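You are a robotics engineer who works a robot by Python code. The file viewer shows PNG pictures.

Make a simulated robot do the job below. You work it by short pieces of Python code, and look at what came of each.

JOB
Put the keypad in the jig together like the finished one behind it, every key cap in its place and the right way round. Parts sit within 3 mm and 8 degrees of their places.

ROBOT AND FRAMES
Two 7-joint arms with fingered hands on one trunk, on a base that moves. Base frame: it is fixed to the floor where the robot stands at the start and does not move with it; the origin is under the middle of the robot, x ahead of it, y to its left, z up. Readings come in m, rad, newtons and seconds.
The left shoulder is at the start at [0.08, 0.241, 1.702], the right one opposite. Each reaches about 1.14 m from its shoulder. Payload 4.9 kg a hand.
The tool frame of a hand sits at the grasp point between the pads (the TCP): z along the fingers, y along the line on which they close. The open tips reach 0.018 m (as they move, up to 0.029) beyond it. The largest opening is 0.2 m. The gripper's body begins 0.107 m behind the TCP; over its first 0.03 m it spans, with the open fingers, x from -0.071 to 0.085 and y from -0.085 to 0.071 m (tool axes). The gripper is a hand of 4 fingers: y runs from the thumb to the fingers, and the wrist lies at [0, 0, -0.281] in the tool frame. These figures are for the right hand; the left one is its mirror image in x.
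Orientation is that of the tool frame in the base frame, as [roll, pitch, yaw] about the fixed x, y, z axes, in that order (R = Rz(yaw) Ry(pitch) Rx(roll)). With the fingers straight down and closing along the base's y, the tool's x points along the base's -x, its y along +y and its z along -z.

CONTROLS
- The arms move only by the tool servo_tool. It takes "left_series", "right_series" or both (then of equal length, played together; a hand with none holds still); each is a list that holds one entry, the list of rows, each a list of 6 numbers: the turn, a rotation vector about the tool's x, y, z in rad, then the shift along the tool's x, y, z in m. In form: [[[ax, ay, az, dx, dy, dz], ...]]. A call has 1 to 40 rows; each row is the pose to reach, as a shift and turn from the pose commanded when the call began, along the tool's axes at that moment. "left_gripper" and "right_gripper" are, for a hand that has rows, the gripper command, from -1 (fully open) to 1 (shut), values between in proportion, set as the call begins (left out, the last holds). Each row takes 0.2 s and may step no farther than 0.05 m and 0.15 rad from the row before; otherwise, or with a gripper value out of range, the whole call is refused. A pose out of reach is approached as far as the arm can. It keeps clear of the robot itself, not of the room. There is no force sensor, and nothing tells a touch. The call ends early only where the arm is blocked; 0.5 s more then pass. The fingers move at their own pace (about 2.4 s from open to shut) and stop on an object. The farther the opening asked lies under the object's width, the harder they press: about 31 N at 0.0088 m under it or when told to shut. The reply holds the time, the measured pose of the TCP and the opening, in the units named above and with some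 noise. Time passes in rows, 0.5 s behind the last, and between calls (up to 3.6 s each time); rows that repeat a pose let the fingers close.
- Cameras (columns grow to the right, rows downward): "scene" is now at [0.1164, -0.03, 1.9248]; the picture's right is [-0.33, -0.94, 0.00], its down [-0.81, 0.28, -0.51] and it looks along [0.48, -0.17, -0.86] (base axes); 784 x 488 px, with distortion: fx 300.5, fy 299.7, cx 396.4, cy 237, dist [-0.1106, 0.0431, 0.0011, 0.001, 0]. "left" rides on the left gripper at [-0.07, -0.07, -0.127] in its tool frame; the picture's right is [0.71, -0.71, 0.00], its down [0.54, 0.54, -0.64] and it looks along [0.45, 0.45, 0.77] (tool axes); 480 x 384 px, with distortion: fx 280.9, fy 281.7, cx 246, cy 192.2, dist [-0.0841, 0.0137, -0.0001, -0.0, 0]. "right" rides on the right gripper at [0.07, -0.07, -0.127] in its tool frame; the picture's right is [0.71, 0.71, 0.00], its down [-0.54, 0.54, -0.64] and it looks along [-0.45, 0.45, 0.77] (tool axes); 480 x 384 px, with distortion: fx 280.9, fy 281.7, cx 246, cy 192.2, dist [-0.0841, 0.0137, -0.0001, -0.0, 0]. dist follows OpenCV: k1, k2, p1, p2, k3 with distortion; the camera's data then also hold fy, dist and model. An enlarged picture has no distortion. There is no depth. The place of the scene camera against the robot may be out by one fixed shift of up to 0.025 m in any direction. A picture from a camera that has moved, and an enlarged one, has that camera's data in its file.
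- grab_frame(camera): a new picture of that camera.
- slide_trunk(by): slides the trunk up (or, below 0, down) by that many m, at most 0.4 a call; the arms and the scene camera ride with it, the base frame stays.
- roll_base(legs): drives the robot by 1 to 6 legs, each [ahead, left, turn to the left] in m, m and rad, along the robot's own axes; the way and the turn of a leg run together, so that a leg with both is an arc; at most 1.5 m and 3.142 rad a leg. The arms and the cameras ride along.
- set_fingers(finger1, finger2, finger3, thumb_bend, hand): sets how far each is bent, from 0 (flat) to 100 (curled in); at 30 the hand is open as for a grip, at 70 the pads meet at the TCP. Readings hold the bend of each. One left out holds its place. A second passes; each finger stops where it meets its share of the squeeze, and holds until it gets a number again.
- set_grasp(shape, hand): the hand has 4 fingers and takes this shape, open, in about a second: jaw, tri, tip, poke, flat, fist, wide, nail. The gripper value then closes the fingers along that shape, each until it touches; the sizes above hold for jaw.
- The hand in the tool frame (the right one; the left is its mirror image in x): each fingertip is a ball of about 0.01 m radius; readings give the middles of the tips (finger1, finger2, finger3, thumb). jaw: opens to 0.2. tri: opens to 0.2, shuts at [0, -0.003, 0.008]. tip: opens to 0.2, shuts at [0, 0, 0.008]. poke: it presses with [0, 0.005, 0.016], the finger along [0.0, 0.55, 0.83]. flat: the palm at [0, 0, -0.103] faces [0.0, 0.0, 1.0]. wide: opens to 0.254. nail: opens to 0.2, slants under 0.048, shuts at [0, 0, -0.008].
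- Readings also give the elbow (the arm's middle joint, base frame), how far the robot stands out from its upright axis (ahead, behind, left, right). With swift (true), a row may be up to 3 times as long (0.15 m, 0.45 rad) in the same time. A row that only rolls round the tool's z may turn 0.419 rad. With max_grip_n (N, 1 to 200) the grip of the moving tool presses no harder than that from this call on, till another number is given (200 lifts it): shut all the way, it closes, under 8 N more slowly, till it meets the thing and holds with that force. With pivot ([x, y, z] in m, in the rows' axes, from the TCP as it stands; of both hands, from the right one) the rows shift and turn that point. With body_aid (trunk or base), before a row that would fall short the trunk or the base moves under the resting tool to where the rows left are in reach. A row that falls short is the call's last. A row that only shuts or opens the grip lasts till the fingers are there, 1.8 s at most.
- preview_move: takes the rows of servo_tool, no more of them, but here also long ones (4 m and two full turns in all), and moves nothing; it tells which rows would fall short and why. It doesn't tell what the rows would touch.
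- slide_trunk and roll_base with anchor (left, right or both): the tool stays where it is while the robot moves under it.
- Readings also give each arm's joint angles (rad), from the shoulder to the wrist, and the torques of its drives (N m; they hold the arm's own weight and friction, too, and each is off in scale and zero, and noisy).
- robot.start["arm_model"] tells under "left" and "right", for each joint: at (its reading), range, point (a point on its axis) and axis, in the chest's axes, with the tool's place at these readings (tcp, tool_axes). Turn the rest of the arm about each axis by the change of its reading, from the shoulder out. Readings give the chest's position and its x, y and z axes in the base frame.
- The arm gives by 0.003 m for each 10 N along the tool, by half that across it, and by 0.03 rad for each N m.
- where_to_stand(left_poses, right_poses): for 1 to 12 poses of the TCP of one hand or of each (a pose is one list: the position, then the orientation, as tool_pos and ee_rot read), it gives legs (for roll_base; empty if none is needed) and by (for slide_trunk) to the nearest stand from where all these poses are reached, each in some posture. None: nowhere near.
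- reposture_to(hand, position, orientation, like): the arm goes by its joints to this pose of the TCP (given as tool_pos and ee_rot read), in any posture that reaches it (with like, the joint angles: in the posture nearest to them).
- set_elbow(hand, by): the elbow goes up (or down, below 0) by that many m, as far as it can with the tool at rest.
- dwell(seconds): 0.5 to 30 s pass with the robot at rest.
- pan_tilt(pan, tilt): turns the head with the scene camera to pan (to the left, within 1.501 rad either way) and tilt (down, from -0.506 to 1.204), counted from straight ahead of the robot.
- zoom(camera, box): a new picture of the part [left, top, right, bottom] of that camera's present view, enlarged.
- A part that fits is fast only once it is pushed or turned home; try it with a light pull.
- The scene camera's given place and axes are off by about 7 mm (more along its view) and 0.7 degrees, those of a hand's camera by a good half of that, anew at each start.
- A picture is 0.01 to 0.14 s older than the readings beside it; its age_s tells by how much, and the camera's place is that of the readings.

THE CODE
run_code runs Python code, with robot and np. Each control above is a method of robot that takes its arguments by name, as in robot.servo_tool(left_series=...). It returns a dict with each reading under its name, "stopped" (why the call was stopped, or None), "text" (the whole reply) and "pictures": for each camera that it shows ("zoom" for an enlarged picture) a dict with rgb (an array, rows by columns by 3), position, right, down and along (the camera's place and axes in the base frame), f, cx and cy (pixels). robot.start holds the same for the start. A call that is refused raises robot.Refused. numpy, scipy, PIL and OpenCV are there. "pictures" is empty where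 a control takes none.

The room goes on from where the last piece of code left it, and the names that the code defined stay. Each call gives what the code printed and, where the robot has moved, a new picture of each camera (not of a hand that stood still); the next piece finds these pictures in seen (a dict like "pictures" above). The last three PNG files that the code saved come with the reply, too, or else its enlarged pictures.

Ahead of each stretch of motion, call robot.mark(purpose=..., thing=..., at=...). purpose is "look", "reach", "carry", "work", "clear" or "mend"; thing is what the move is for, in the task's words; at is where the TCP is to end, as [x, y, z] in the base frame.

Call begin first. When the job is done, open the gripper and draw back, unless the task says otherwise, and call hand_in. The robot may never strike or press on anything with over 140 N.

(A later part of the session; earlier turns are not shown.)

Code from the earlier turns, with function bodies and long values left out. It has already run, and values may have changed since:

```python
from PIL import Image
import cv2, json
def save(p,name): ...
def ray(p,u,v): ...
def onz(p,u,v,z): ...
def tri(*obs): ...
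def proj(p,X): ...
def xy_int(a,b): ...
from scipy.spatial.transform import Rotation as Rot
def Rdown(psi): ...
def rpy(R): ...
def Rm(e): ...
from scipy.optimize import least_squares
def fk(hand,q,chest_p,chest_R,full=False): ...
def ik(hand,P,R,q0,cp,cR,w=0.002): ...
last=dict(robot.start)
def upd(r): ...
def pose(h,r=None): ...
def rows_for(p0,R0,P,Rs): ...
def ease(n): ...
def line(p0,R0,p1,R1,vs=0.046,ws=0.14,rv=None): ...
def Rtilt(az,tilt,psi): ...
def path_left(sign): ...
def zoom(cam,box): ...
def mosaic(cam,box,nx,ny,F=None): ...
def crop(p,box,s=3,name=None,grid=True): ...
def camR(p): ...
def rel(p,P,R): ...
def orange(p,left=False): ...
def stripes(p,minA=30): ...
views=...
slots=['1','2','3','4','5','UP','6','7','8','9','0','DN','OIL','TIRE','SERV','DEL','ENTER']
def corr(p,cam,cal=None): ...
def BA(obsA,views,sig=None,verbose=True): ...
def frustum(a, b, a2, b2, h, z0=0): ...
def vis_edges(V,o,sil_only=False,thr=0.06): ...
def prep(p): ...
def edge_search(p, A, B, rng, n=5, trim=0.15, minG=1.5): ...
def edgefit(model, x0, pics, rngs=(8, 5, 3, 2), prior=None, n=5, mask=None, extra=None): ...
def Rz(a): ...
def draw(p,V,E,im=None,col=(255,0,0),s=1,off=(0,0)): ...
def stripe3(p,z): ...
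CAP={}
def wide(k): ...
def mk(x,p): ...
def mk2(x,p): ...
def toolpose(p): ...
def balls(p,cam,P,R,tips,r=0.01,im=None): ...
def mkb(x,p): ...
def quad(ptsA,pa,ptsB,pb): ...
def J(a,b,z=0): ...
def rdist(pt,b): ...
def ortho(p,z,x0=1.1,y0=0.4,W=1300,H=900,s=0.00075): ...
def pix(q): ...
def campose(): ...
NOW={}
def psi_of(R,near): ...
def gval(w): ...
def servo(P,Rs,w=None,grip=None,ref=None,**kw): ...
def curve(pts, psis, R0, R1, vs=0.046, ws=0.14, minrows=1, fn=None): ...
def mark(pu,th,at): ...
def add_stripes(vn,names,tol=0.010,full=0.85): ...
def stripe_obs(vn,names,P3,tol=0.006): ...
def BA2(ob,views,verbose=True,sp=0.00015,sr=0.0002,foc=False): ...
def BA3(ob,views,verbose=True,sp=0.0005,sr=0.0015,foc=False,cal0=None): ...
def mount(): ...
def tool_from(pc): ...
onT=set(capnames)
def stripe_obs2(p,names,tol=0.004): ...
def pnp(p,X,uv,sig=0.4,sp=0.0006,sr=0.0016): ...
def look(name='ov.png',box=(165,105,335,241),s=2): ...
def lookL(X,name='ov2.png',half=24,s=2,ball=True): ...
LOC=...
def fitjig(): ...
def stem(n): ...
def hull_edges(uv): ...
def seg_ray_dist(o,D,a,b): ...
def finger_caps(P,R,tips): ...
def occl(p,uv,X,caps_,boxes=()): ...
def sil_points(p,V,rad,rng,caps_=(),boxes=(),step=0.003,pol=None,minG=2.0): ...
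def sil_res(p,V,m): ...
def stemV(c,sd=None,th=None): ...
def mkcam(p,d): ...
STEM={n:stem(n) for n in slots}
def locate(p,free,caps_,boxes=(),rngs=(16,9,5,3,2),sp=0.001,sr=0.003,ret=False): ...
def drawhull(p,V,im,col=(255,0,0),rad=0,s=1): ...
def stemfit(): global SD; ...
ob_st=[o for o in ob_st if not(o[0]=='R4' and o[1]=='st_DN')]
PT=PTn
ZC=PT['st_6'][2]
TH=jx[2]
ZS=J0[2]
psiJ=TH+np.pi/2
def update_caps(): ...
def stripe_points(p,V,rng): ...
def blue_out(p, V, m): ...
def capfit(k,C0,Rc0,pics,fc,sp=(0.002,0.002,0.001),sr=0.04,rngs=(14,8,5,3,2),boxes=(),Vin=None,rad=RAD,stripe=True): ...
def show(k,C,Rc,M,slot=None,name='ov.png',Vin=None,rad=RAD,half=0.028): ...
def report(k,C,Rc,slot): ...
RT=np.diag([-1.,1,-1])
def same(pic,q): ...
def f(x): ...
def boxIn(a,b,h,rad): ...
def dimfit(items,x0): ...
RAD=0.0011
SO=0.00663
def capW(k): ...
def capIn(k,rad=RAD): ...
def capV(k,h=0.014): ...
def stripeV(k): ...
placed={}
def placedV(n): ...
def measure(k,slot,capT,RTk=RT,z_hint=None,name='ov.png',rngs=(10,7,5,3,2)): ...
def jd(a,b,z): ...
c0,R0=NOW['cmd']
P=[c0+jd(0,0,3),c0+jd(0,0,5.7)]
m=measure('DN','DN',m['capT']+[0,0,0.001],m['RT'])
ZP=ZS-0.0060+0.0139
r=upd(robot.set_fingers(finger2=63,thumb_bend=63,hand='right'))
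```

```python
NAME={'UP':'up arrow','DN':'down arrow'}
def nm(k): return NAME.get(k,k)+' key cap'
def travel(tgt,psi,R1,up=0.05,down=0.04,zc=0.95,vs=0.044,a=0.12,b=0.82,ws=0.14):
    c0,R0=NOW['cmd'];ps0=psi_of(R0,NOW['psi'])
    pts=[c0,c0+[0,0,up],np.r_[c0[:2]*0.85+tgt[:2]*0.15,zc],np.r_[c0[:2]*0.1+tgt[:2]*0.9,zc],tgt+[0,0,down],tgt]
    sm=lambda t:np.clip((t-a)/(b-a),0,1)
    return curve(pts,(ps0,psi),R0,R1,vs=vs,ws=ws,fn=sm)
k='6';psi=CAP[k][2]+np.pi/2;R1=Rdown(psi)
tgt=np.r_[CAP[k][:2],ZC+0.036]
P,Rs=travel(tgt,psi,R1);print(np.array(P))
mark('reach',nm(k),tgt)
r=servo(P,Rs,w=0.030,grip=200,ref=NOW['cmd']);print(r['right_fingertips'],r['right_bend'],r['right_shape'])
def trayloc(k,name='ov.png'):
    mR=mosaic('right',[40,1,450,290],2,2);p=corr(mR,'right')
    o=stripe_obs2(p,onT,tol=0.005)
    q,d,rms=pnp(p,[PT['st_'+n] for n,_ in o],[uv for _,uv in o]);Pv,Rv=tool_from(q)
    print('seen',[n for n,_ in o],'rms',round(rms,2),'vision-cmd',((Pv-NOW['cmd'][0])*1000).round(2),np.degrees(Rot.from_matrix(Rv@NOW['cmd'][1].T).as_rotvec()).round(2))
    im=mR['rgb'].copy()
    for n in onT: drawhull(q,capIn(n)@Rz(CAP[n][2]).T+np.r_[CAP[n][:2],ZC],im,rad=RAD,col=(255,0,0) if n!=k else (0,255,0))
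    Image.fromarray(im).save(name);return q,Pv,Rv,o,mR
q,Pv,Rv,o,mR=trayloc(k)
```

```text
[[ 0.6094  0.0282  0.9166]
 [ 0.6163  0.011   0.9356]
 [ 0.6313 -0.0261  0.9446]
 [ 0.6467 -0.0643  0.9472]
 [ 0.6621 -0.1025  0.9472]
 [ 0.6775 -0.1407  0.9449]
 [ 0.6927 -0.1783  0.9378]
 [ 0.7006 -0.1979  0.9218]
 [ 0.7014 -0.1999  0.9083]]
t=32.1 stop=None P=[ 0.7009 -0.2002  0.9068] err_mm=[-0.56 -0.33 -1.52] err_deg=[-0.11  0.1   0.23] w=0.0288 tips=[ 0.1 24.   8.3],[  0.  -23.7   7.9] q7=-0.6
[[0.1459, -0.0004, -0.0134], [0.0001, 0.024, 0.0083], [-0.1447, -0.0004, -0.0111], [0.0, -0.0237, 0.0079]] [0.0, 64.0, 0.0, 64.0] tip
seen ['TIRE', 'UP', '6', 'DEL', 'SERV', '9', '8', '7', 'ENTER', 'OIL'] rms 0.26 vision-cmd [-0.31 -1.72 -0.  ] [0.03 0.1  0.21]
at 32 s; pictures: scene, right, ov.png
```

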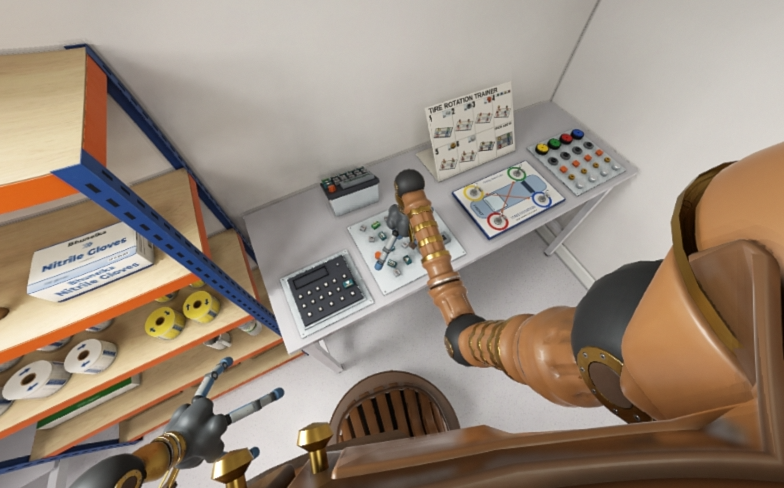

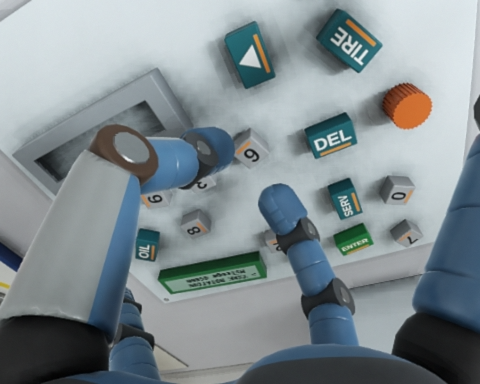

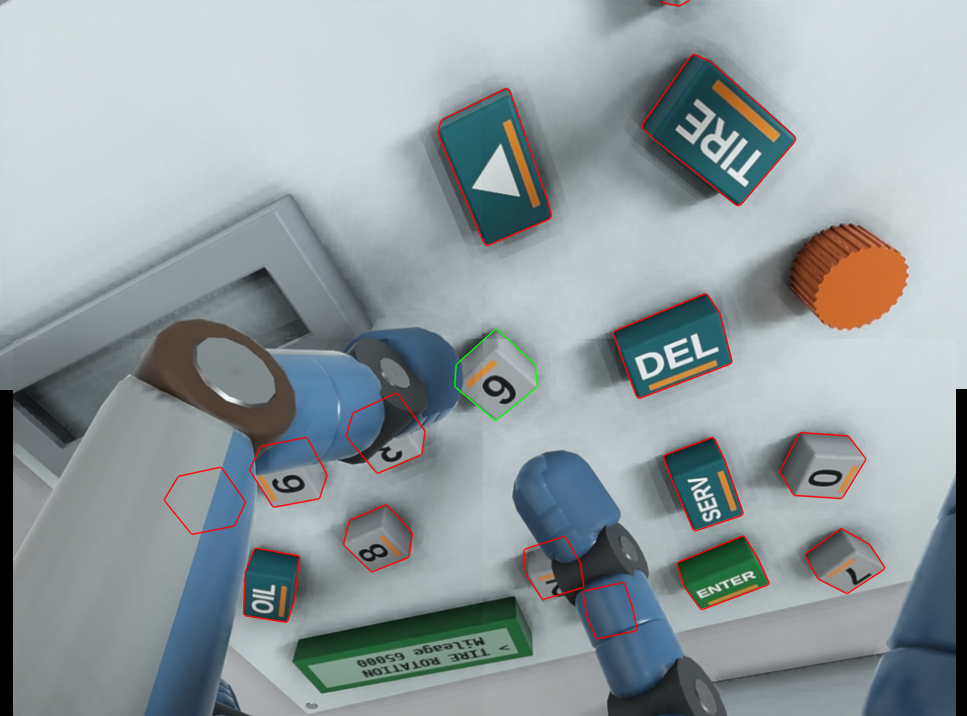

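```python
def believe(Pv,Rv,g=1.0,gr=0.6):
    c0,R0=NOW['cmd'];NOW['cmd']=(c0+g*(Pv-c0),Rot.from_rotvec(gr*Rot.from_matrix(Rv@R0.T).as_rotvec()).as_matrix()@R0)
believe(Pv,Rv)
views['R6']=('right',mR);ob_st+=[('R6','st_'+n,uv,0.5) for n,uv in o]
def down_to(tgt,R1,n=4):
    c0,R0=NOW['cmd'];rv=Rot.from_matrix(R0.T@R1).as_rotvec();P=[];Rs=[]
    for s in ease(n):
        a=min(1,s*2.2);P.append(np.r_[c0[:2]+(tgt[:2]-c0[:2])*a,c0[2]+(tgt[2]-c0[2])*s]);Rs.append(R0@Rot.from_rotvec(rv*a).as_matrix())
    return P,Rs
capT=np.array([0,-0.0002,0.0096])
tgt=np.r_[CAP[k][:2],ZC-0.0002]-R1@capT
mark('reach',nm(k),tgt)
r=servo(*down_to(tgt,R1),ref=NOW['cmd'])
def capnow(k,name='ov.png'):
    g=zoom('right',[195,125,305,213]);p=corr(g,'right');P_,R_=tool_from(p)
    s=[x for x in stripe3(p,ZC) if np.linalg.norm(x[0]-PT['st_'+k])<0.02]
    for c,th,L,W in s: print('stripe off',((c-PT['st_'+k])*1000).round(1),round(L*1000,1))
    Image.fromarray(cv2.resize(balls(g,'right',P_,R_,last['right_fingertips']),None,fx=1.5,fy=1.5,interpolation=cv2.INTER_CUBIC)).save(name);return s
s=capnow(k)
if any(np.linalg.norm(x[0]-PT['st_'+k])<0.003 for x in s):
    r=servo([NOW['cmd'][0]],[NOW['cmd'][1]],w=0.0125,ref=NOW['cmd']);print(r['right_fingertips'],r['right_bend'])
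    s=capnow(k,'ov3.png');g1=lookL(tgt,half=16)
```

```text
t=33.1 stop=None P=[ 0.7008 -0.1981  0.882 ] err_mm=[-0.75  1.61  0.33] err_deg=[-0.17 -0.03  0.16] w=0.0288 tips=[ 0.1 24.   8.3],[  0.  -23.7   7.9] q7=-0.593
stripe off [-1.3  1.3  0. ] 12.2
t=34.2 stop=None P=[ 0.7013 -0.1982  0.8822] err_mm=[-0.32  1.59  0.53] err_deg=[-0.18 -0.09  0.15] w=0.0163 tips=[-0.2 15.   6.5],[ -0.1 -16.5   6.8] q7=-0.593
[[0.1359, 0.0, -0.0054], [-0.0002, 0.015, 0.0065], [-0.1328, 0.0001, -0.0029], [-0.0001, -0.0165, 0.0068]] [12.0, 68.0, 14.0, 67.0]
at 34 s; pictures: scene, right, ov.png, ov3.png, ov2.png
```

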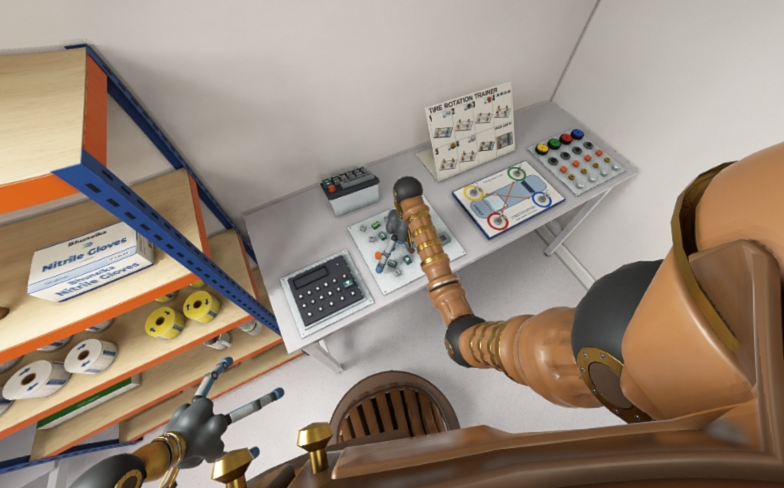

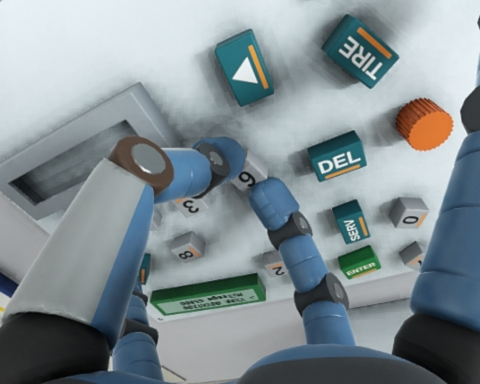

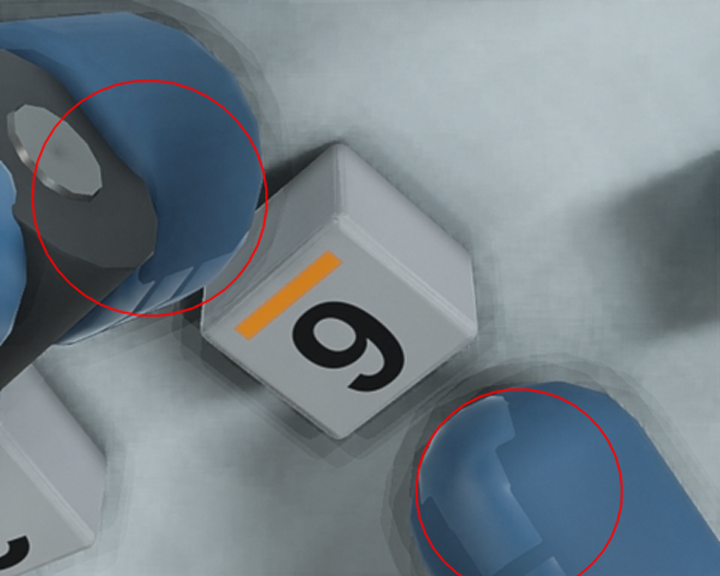

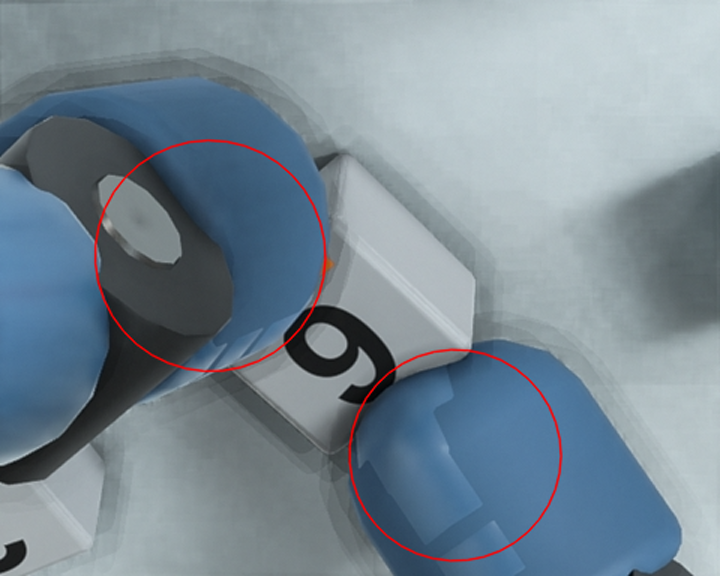

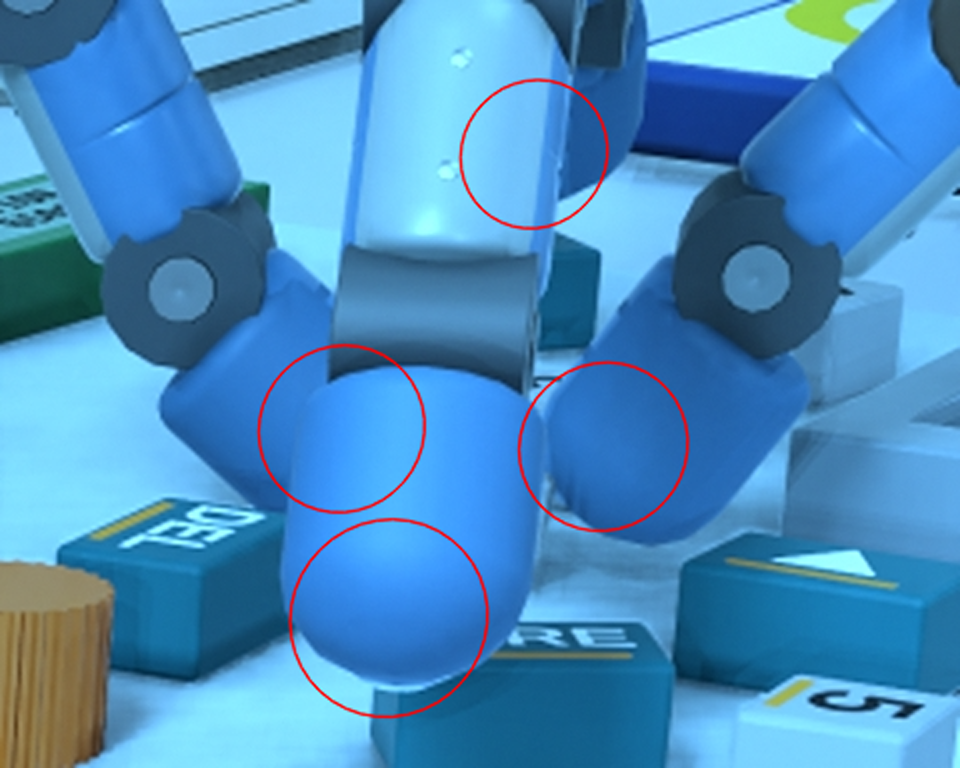

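```python
def inhand(k,capT,RTk=RT,name='ov.png',rngs=(14,10,7,5,3,2),sp=(.002,.002,.0005)):
    g=zoom('right',[205,135,295,207]);p=corr(g,'right');P_,R_=tool_from(p);FC=finger_caps(P_,R_,last['right_fingertips'])
    C,Rc,M,info=capfit(k,P_+R_@capT,R_@RTk,[('right',p)],FC,rngs=rngs,sp=sp,rad=RAD);cT=R_.T@(C-P_)
    print(info,'in tool',(cT*1000).round(2),np.degrees(Rot.from_matrix((R_@RT).T@Rc).as_rotvec()).round(2))
    if name: show(k,C,Rc,M,rad=RAD,name=name)
    return cT,R_.T@Rc,g
cT0,RT0,gA=inhand(k,capT,name='ov2.png')
c0,R0=NOW['cmd'];mark('carry',nm(k),c0+[0,0,0.005])
r=servo([c0+[0,0,0.002],c0+[0,0,0.005]],[R0]*2,ref=NOW['cmd']);print(r['right_fingertips'],r['right_bend'])
cT1,RT1,gB=inhand(k,cT0,RT0)
```

```text
{'n': [25, 1], 'med': 0.06, 'sd': array([1.27, 0.54, 0.69, 0.19, 0.26, 0.32])} in tool [-0.39 -1.4   8.69] [ 6.69  0.19 -0.7 ]
t=35.1 stop=None P=[ 0.7005 -0.1979  0.8875] err_mm=[-1.14  1.84  0.81] err_deg=[-0.21 -0.07  0.23] w=0.0155 tips=[-0.1 10.2  4.1],[  0.4 -12.8   5.7] q7=-0.59
[[0.1199, -0.0003, 0.0048], [-0.0001, 0.0102, 0.0041], [-0.1197, 0.0001, 0.0051], [0.0004, -0.0128, 0.0057]] [23.0, 71.0, 23.0, 67.0]
{'n': [15, 0], 'med': 0.15, 'sd': array([3.67, 2.13, 1.52, 0.57, 0.77, 0.65])} in tool [-1.32 -0.7   8.39] [ 8.09  3.53 -8.17]
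at 35 s; pictures: scene, right, ov2.png, ov.png
```

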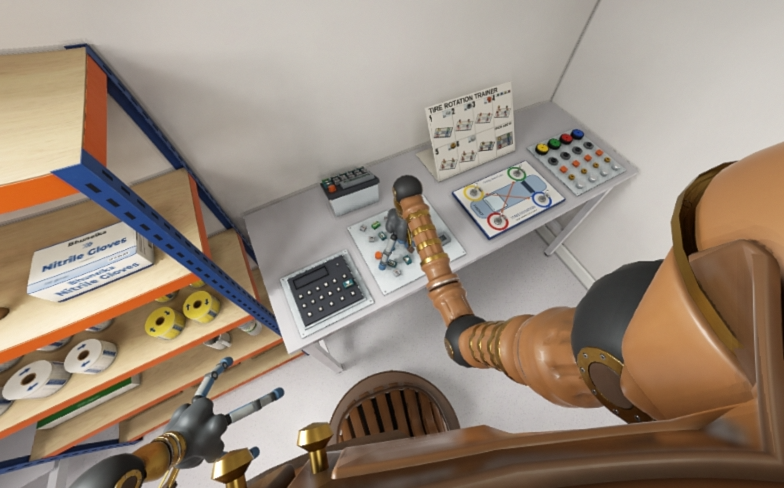

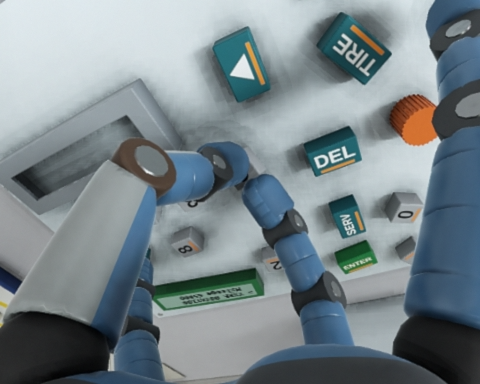

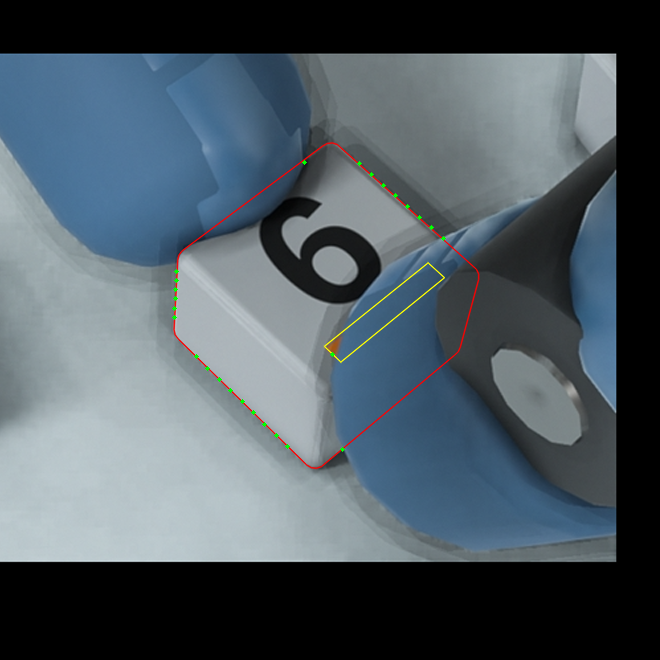

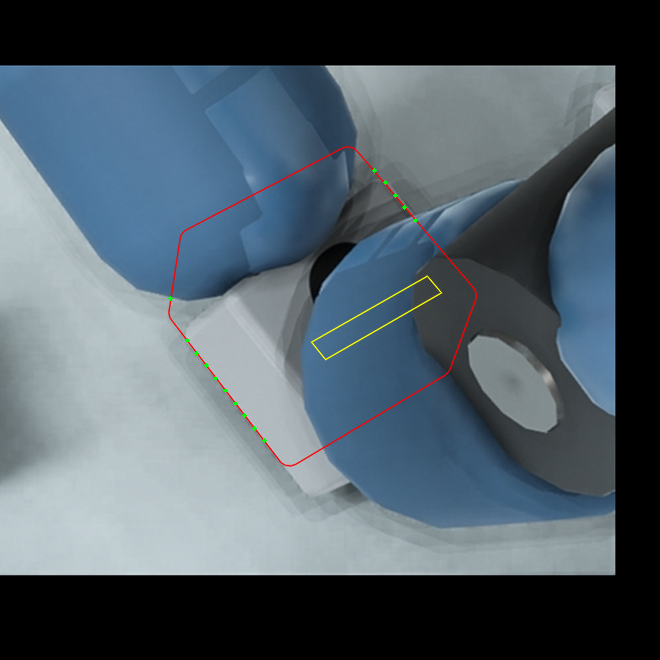

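```python
g=zoom('right',[215,135,285,205]);Image.fromarray(cv2.resize(g['rgb'][::-1,::-1],None,fx=2,fy=2,interpolation=cv2.INTER_CUBIC)).save('ov.png')
g1=lookL(np.r_[CAP['6'][:2],ZC],half=16,ball=False)
pS=robot.grab_frame(camera='scene')['pictures']['scene'];u,v=proj(corr(pS,'scene'),np.r_[CAP['6'][:2],ZC])[0]
save(zoom('scene',[u-32,v-20,u+32,v+20]),'ov3.png')
```

```text
at 35 s; pictures: ov.png, ov2.png, ov3.png
```

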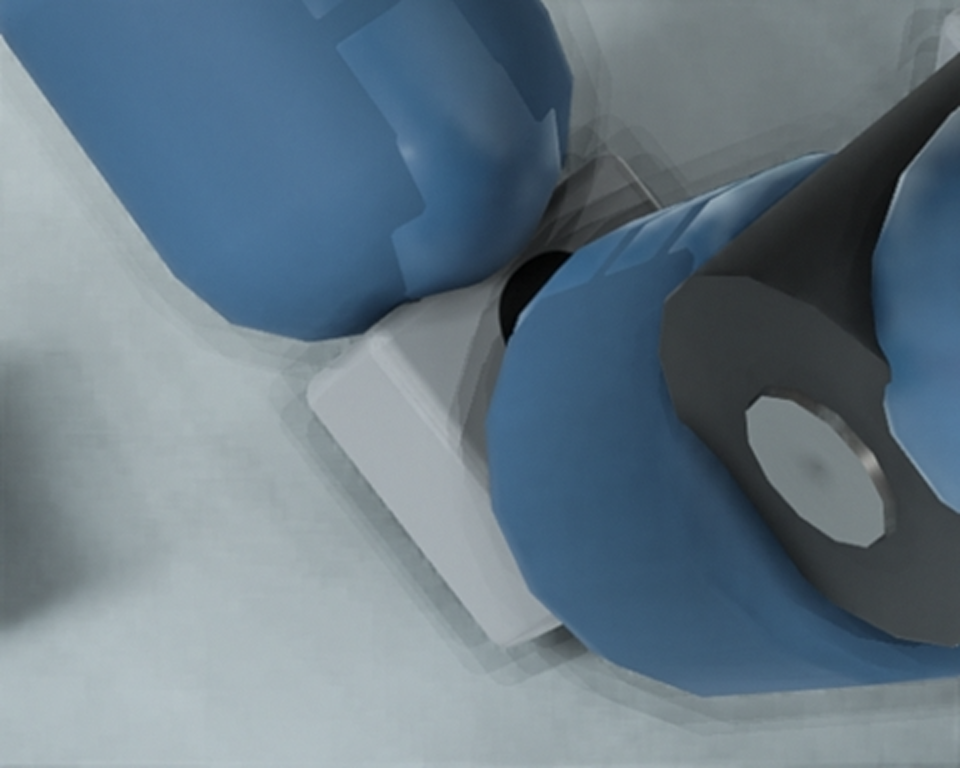

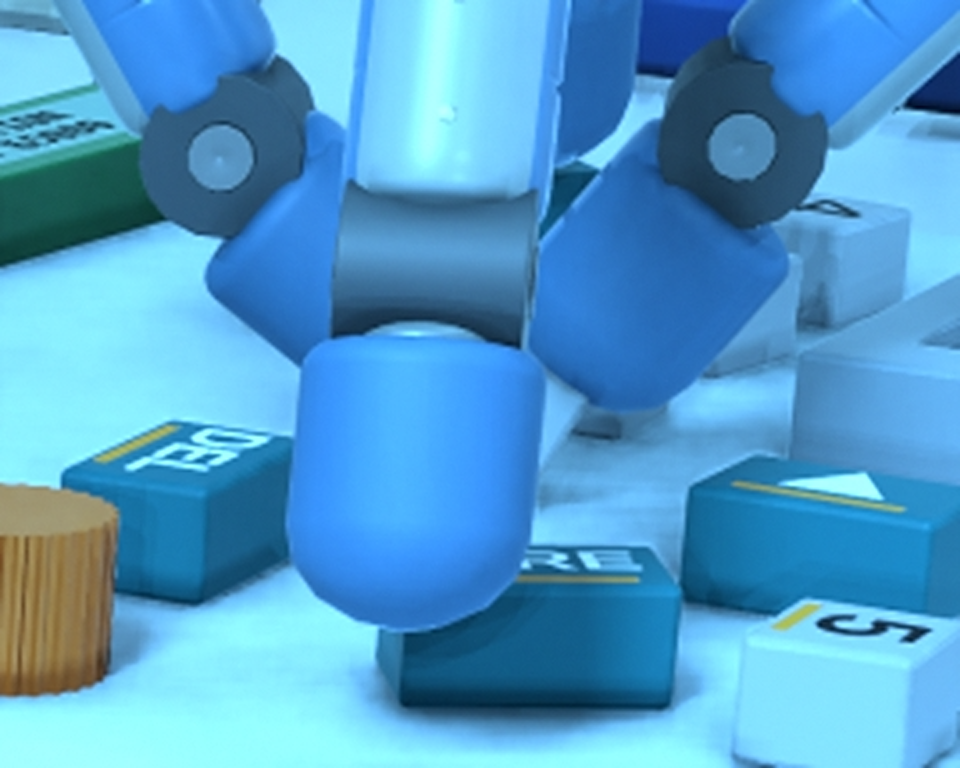

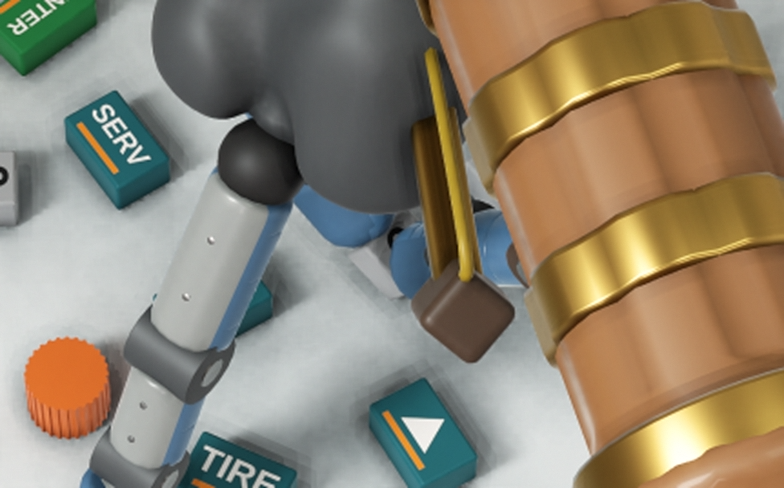

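```python
p=corr(g,'right');P_,R_=tool_from(p)
uv=np.array([(372,335),(303,394),(507,649),(612,148)],float);uv=np.array([479,383])-((uv+0.5)/2-0.5)
Vc=np.array([[-9.2,9.2,-0.3],[-9.2,9.2,-13.7],[-9.2,-9.2,-13.7],[9.2,9.2,-0.3]])/1000
for a0 in(-0.7,0.7):
    def f(x):
        Rc=R_@RT@Rot.from_rotvec(x[:3]).as_matrix();X=Vc@Rc.T+P_+R_@x[3:]
        return np.r_[(proj(p,X)-uv).ravel()/2,x[1:3]/0.2,(x[3:]-[0,0,0.012])/0.004]
    s=least_squares(f,[a0,0,0,0,0,0.012]);print(np.degrees(s.x[:3]),s.x[3:]*1000,s.cost)
    Rc=R_@RT@Rot.from_rotvec(s.x[:3]).as_matrix();print(((capV('6')@Rc.T+P_+R_@s.x[3:]-np.r_[P_[:2],ZC-0.014])@R_@np.diag([1,1,-1])*1000).round(1))
```

```text
[27.764   0.2073  0.0386] [-1.4195 -6.0746 11.4475] 1.4441998520626929
[[  8.   -8.    1. ]
 [-10.9  -8.    0.9]
 [-10.9   8.8   9.8]
 [  8.    8.8   9.8]
 [  7.9 -14.5  13.4]
 [-11.  -14.5  13.3]
 [-11.    2.3  22.2]
 [  7.9   2.3  22.2]]
[27.764   0.2073  0.0386] [-1.4195 -6.0746 11.4475] 1.4441998520629753
[[  8.   -8.    1. ]
 [-10.9  -8.    0.9]
 [-10.9   8.8   9.8]
 [  8.    8.8   9.8]
 [  7.9 -14.5  13.4]
 [-11.  -14.5  13.3]
 [-11.    2.3  22.2]
 [  7.9   2.3  22.2]]
at 35 s; pictures: none, as the robot has not moved
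```

```python
mark('mend',nm('6'),NOW['cmd'][0])
r=servo([NOW['cmd'][0]],[NOW['cmd'][1]],w=0.029,ref=NOW['cmd']);print(r['right_fingertips'],r['right_bend'])
onT.discard('6')
q,Pv,Rv,o,mR=trayloc('6');onT.add('6')
print([((c-PT['st_6'])*1000,np.degrees(th),L) for c,th,L,W in stripe3(q,ZC) if np.linalg.norm(c-PT['st_6'])<0.02])
```

```text
t=36.2 stop=None P=[ 0.7006 -0.198   0.8874] err_mm=[-0.96  1.74  0.69] err_deg=[-0.21 -0.06  0.22] w=0.0293 tips=[-0.2 24.9  8.4],[ -0.5 -24.4   7.2] q7=-0.59
[[0.1463, -0.0002, -0.0125], [-0.0002, 0.0249, 0.0084], [-0.1429, -0.0001, -0.0105], [-0.0005, -0.0244, 0.0072]] [0.0, 64.0, 0.0, 64.0]
seen ['TIRE', 'UP', 'DEL', '3', '0', 'SERV', '8', '7', '2', 'OIL', 'ENTER'] rms 1.2 vision-cmd [0.4  1.96 0.8 ] [-0.18 -0.06  0.12]
[(array([6.0365, 2.5541, 0.    ]), np.float64(122.89923702346977), np.float64(0.012116311653029574))]
at 36 s; pictures: scene, right, ov.png
```

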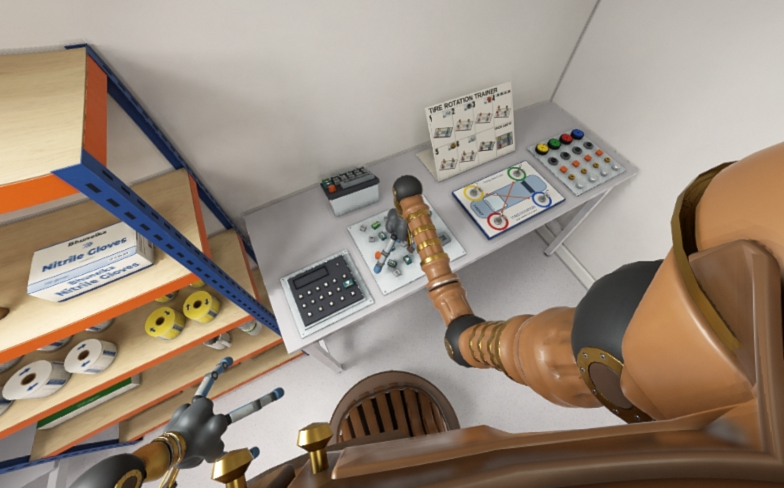

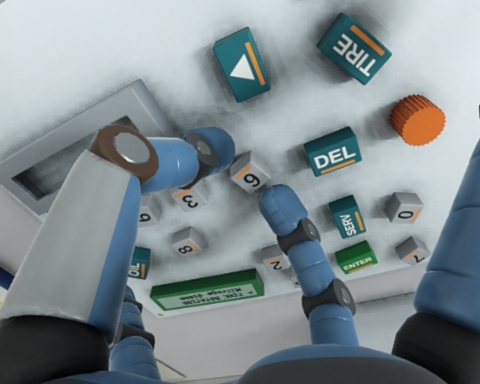

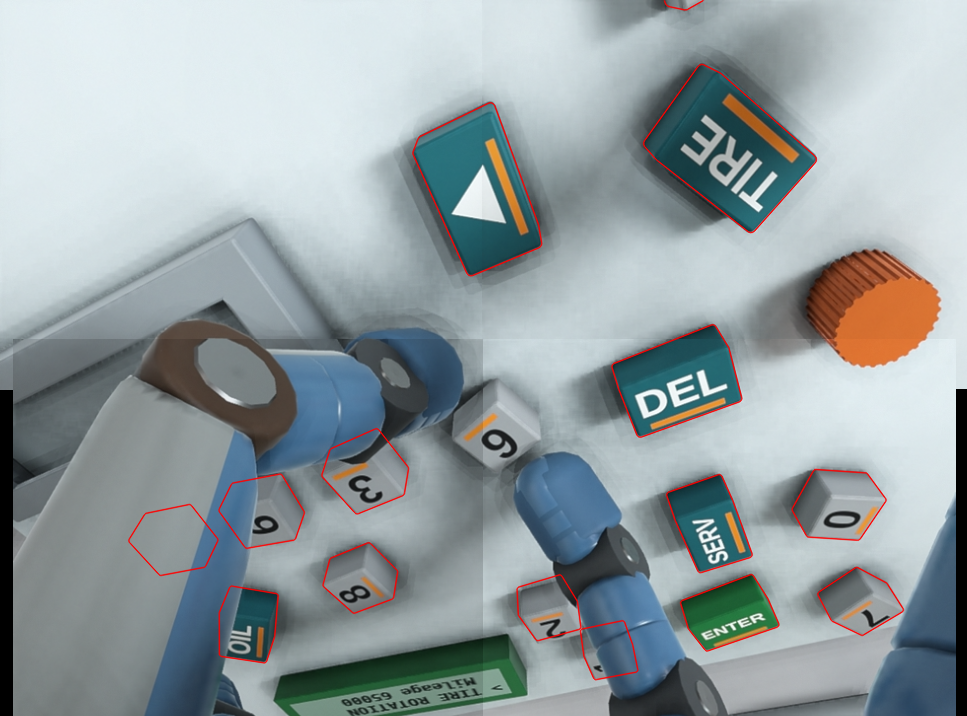

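```python
def refresh(k,q):
    c,th,L,W=min(stripe3(q,ZC),key=lambda s:np.linalg.norm(s[0]-PT['st_'+k]))
    th=CAP[k][2]+((th-CAP[k][2]+np.pi/2)%np.pi-np.pi/2);PT['st_'+k]=c
    CAP[k]=np.r_[(c+SO*np.array([-np.sin(th),np.cos(th),0]))[:2],th]
for n,uv in o: print(n,(proj(q,PT['st_'+n])[0]-uv).round(1),end='; ')
o2=[(n,uv) for n,uv in o if np.linalg.norm(proj(q,PT['st_'+n])[0]-uv)<1.5]
q,d,rms=pnp(corr(mR,'right'),[PT['st_'+n] for n,_ in o2],[uv for _,uv in o2]);Pv,Rv=tool_from(q);print(rms,Pv-NOW['cmd'][0])
refresh('6',q);believe(Pv,Rv)
k='6';psi=CAP[k][2]+np.pi/2;R1=Rdown(psi)
capT=np.array([0,-0.0002,0.0060])
tgt=np.r_[CAP[k][:2],ZC-0.0002]-R1@capT
mark('mend',nm(k),tgt)
c0=NOW['cmd'][0]
r=servo([np.r_[c0[:2]*0.3+tgt[:2]*0.7,c0[2]-0.001],np.r_[tgt[:2],c0[2]-0.005],tgt],[R1]*3,ref=NOW['cmd'])
def trayloc(k,name='ov.png'):
    mR=mosaic('right',[40,1,450,290],2,2);p=corr(mR,'right')
    o=stripe_obs2(p,onT,tol=0.005)
    q,d,rms=pnp(p,[PT['st_'+n] for n,_ in o],[uv for _,uv in o])
    bad=[n for n,uv in o if np.linalg.norm(proj(q,PT['st_'+n])[0]-uv)>1.3];o=[x for x in o if x[0] not in bad]
    q,d,rms=pnp(p,[PT['st_'+n] for n,_ in o],[uv for _,uv in o]);Pv,Rv=tool_from(q)
    print('seen',[n for n,_ in o],'off',bad,'rms',round(rms,2),'vision-cmd',((Pv-NOW['cmd'][0])*1000).round(2),np.degrees(Rot.from_matrix(Rv@NOW['cmd'][1].T).as_rotvec()).round(2))
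    if k in CAP:
        s=min(stripe3(q,ZC),key=lambda s:np.linalg.norm(s[0]-PT['st_'+k]))
        print('stripe moved',((s[0]-PT['st_'+k])*1000).round(1),'len',round(s[2]*1000,1),'cap in tool',(Rv.T@(np.r_[CAP[k][:2],ZC-0.0002]-Pv)*1000).round(2))
    im=mR['rgb'].copy()
    for n in onT: drawhull(q,capIn(n)@Rz(CAP[n][2]).T+np.r_[CAP[n][:2],ZC],im,rad=RAD,col=(255,0,0) if n!=k else (0,255,0))
    Image.fromarray(im).save(name);return q,Pv,Rv,o,mR
q,Pv,Rv,o,mR=trayloc('6')
```

```text
TIRE [0.3 0.1]; UP [-0.1 -0.3]; DEL [ 0.  -0.1]; 3 [0.1 0.2]; 0 [-0.1  0.1]; SERV [-0.  0.]; 8 [0.2 0.1]; 7 [-0.2  0.3]; 2 [-3.8 -4.1]; OIL [0.3 0.2]; ENTER [ 0.1 -0.1]; 0.16670359213371502 [0.0004 0.002  0.0008]
t=37.3 stop=None P=[ 0.7068 -0.1968  0.8777] err_mm=[-0.9   0.37 -0.38] err_deg=[-0.21 -0.14  0.15] w=0.0294 tips=[-0.2 24.9  8.4],[ -0.5 -24.4   7.2] q7=-0.592
seen ['TIRE', 'UP', 'DEL', '6', '3', '0', 'SERV', '8', 'OIL', 'ENTER'] off ['2'] rms 0.17 vision-cmd [ 0.23 -1.08  0.09] [-0.2  -0.07  0.17]
stripe moved [-0.1  0.1 -0. ] len 12.2 cap in tool [1.05 0.2  6.09]
at 37 s; pictures: scene, right, ov.png
```

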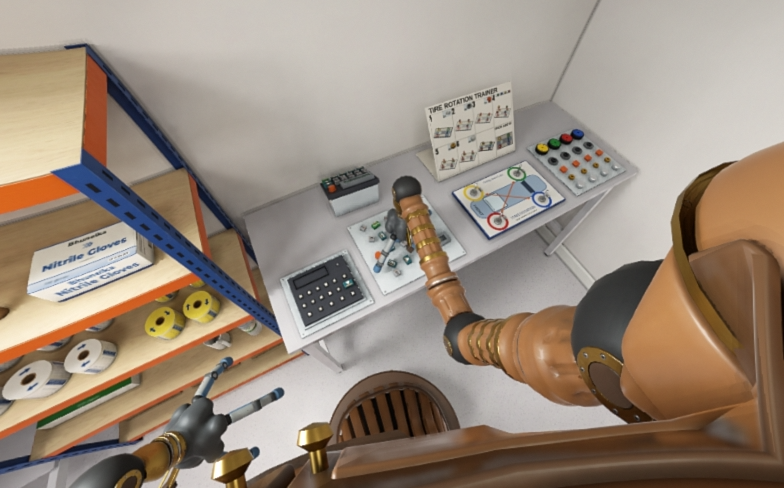

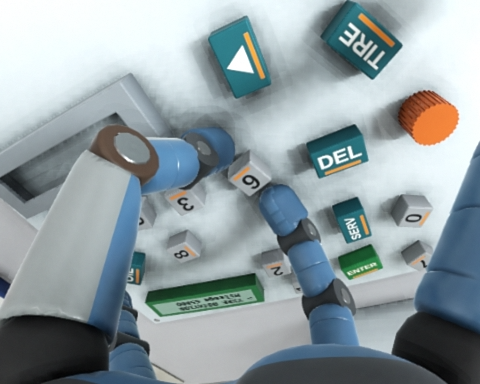

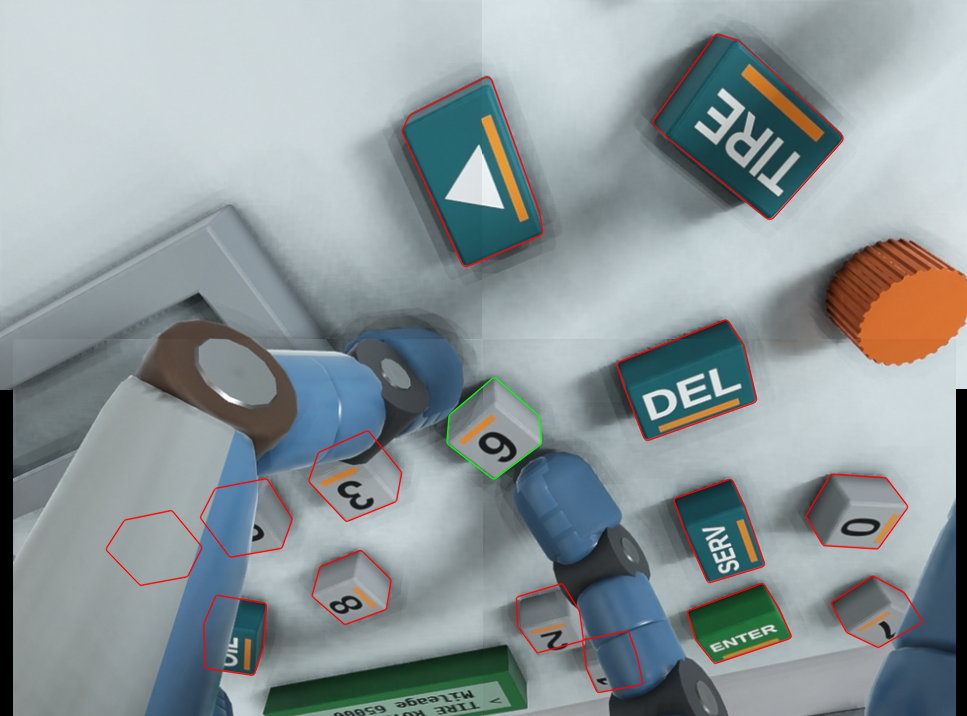

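```python
refresh('2',q)
c0,R0=NOW['cmd']
mark('reach',nm(k),c0)
r=servo([c0],[R0],w=0.0,grip=5,ref=NOW['cmd']);print(r['right_fingertips'],r['right_bend'])
cT0,RT0,gA=inhand(k,np.array([0.001,0,0.0061]))
```

```text
t=38.4 stop=None P=[ 0.7068 -0.1967  0.8774] err_mm=[-0.84  0.49 -0.64] err_deg=[-0.21 -0.16  0.16] w=0.016 tips=[-0.2 16.9  7.9],[ -1.  -17.5   9. ] q7=-0.592
[[0.1398, -0.0004, -0.009], [-0.0002, 0.0169, 0.0079], [-0.1409, 0.0, -0.0092], [-0.001, -0.0175, 0.009]] [0.0, 67.0, 0.0, 67.0]
{'n': [26, 18], 'med': 0.35, 'sd': array([0.43, 0.49, 0.34, 0.2 , 0.18, 0.33])} in tool [ 0.61 -0.14  5.56] [-0.03 -0.14 -0.2 ]
at 38 s; pictures: scene, right, ov.png
```

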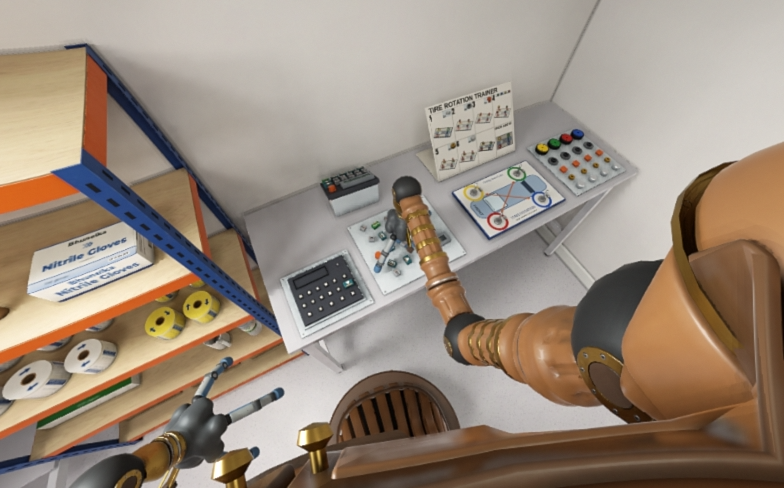

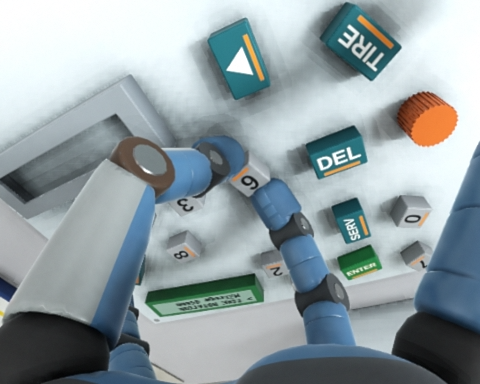

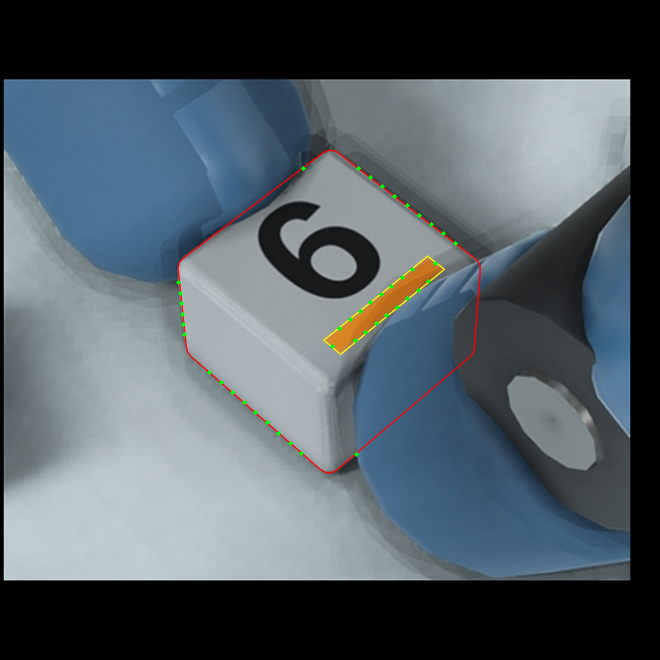

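```python
def stripeC(n): return placed[n]+Rz(TH)@np.array([0,-SO,0.0002])
def locate(p,free,caps_,boxes=(),rngs=(16,9,5,3,2),sp=0.001,sr=0.003,ret=False,use_caps=True,cam='right',held=()):
    prep(p);d=np.zeros(6);H,W=p['rgb'].shape[:2]
    for rng in rngs:
        q=mkcam(p,d);M={}
        def inside(X):
            u,v=proj(q,X)[0];return (X-q['position'])@q['along']>0.03 and 0<u<W and 0<v<H
        for n in free:
            if inside(STEM[n]):
                V=stemV(STEM[n]);m=sil_points(q,V,0,rng,caps_,boxes,pol=1,minG=4)
                if len(m)>=3: M[n]=(V,m)
        if use_caps:
            for n in placed:
                if n in LOC and inside(placed[n]):
                    if cam=='right':
                        V=stripeV(n)@Rz(TH).T+placed[n];m=stripe_points(q,V,rng)
                        if len(m): m=m[~occl(q,m[:,2:4],V.mean(0),caps_,held)]
                        if len(m)>=4: m[:,5]*=0.6;M['s'+n]=(V,m)
        for n,V in EXTRA.get(cam,{}).items():
            if inside(V.mean(0)):
                m=sil_points(q,V,0,rng,caps_,boxes,minG=4,step=0.002)
                if len(m)>=3: M[n]=(V,m)
        def f(d):
            q=mkcam(p,d);return np.concatenate([sil_res(q,V,m)*m[:,5] for V,m in M.values()]+[d[:3]/sr,d[3:]/sp])
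        s=least_squares(f,d,loss='cauchy',f_scale=max(0.8,rng/4),x_scale='jac');d=s.x
    q=mkcam(p,d);print('locate',cam,list(M),'d',(d*1000).round(1),'med',np.median(np.abs(s.fun[:-6])).round(2) if M else None)
    return (q,M) if ret else q
EXTRA={}
def jigmosaic():
    pr=corr(NOW['pic'],'right');X=np.array([STEM[n] for n in slots]);uv=proj(pr,X);ok=((X-pr['position'])@pr['along']>0.03)&(uv[:,0]>20)&(uv[:,0]<460)&(uv[:,1]>12)&(uv[:,1]<330)
    l,t=uv[ok].min(0)-22;r_,b=uv[ok].max(0)+22;l=max(l,1);t=max(t,1);r_=min(r_,478);b=min(b,382)
    return mosaic('right',[l,t,r_,b],int(np.ceil((r_-l)/150)),int(np.ceil((b-t)/120)))
def measure(k,slot,capT,RTk=RT,name='ov.png',rngs=(10,7,5,3,2)):
    free=[n for n in slots if n not in placed and not(n==slot)]
    mR=jigmosaic();cz=zoom('right',[205,135,295,207])
    P_,R_=toolpose(mR);tips=last['right_fingertips'];FC=finger_caps(P_,R_,tips)
    bx=[capV(k)@(R_@RTk).T+P_+R_@capT];pb=[placedV(n) for n in placed]
    qR=locate(corr(mR,'right'),free,FC,bx+pb,rngs=(12,7,4,2,2),held=bx)
    Pv,Rv=tool_from(qR);FC=finger_caps(Pv,Rv,tips);C0=Pv+Rv@capT
    mL=mosaic('left',[185,185,315,250],2,1)
    qL=locate(corr(mL,'left'),free,FC,bx+pb,rngs=(8,5,3,2),cam='left')
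    qLb=same(lookL(C0-[0,0,0.010],name=None,half=20),qL);qRb=same(cz,qR)
    C1,Rc1,M1,info=capfit(k,C0,Rv@RTk,[('right',qRb)],FC,rngs=rngs,sp=(.002,.002,.0004),rad=RAD,boxes=pb);print('right only',info);report(k,C1,Rc1,slot)
    C,Rc,M,info=capfit(k,C1,Rc1,[('right',qRb),('left',qLb)],FC,rngs=(6,4,3,2),sp=(.002,.002,.002),rad=RAD,boxes=pb);print('both',info)
    e,rv=report(k,C,Rc,slot);show(k,C,Rc,M,slot,rad=RAD,name=name)
    cT=Rv.T@(C-Pv);print('in tool',(cT*1000).round(2),np.degrees(Rot.from_matrix((Rv@RT).T@Rc).as_rotvec()).round(2),'vision-cmd',((Pv-NOW['cmd'][0])*1000).round(2),np.degrees(Rot.from_matrix(Rv@NOW['cmd'][1].T).as_rotvec()).round(2))
    return dict(C=C,Rc=Rc,e=e,rv=rv,capT=cT,RT=Rv.T@Rc,Pv=Pv,Rv=Rv,qR=qR,qL=qL,qRb=qRb,qLb=qLb,M=M,C1=C1,Rc1=Rc1)
onT.discard('6')
capT=np.array([0.0009,0,0.0059]);R1=Rdown(psiJ)
tgt=STEM['6']+[0,0,0.005+0.014]-R1@capT
P,Rs=travel(tgt,psiJ,R1,up=0.055,down=0.035,zc=0.955,vs=0.042)
mark('carry',nm(k),tgt)
r=servo(P,Rs,ref=NOW['cmd']);print(r['right_fingertips'],r['right_bend'])
m=measure(k,k,capT)
```

```text
t=41.4 stop=None P=[0.5836 0.1778 0.9144] err_mm=[1.37 0.11 1.1 ] err_deg=[ 0.08  0.09 -0.17] w=0.0147 tips=[-0.2 16.9  7.9],[ -1.  -17.5   9. ] q7=0.62
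[[0.1214, -0.0001, 0.0031], [-0.0002, 0.0169, 0.0079], [-0.122, 0.0003, 0.0038], [-0.001, -0.0175, 0.009]] [22.0, 67.0, 22.0, 67.0]
locate right ['1', '2', '3', '4', '5', '7', '8', 'OIL'] d [-0.   2.6 -0.6 -1.3 -0.4 -0.7] med 0.17
locate left ['1', 'UP', '8', '9', '0', 'OIL', 'TIRE', 'SERV', 'DEL', 'ENTER'] d [ 0.6  2.1 -0.6 -0.2 -0.3  0.9] med 0.15
right only {'n': [24, 16], 'med': 0.32, 'sd': array([0.44, 0.45, 0.37, 0.19, 0.17, 0.32])}
6: bottom - stem top (right,up,z) mm [0.28 0.06 7.09]  rot deg [ 0.19  0.54 -0.58]
both {'n': [24, 17, 18], 'med': 0.4, 'sd': array([0.34, 0.38, 0.38, 0.08, 0.05, 0.05])}
6: bottom - stem top (right,up,z) mm [0.39 0.16 6.98]  rot deg [ 0.26  0.06 -0.59]
in tool [ 0.71 -0.15  5.27] [ 0.27 -0.1  -0.55] vision-cmd [ 0.27 -0.18  1.35] [ 0.16  0.04 -0.04]
at 41 s; pictures: scene, right, ov.png
```

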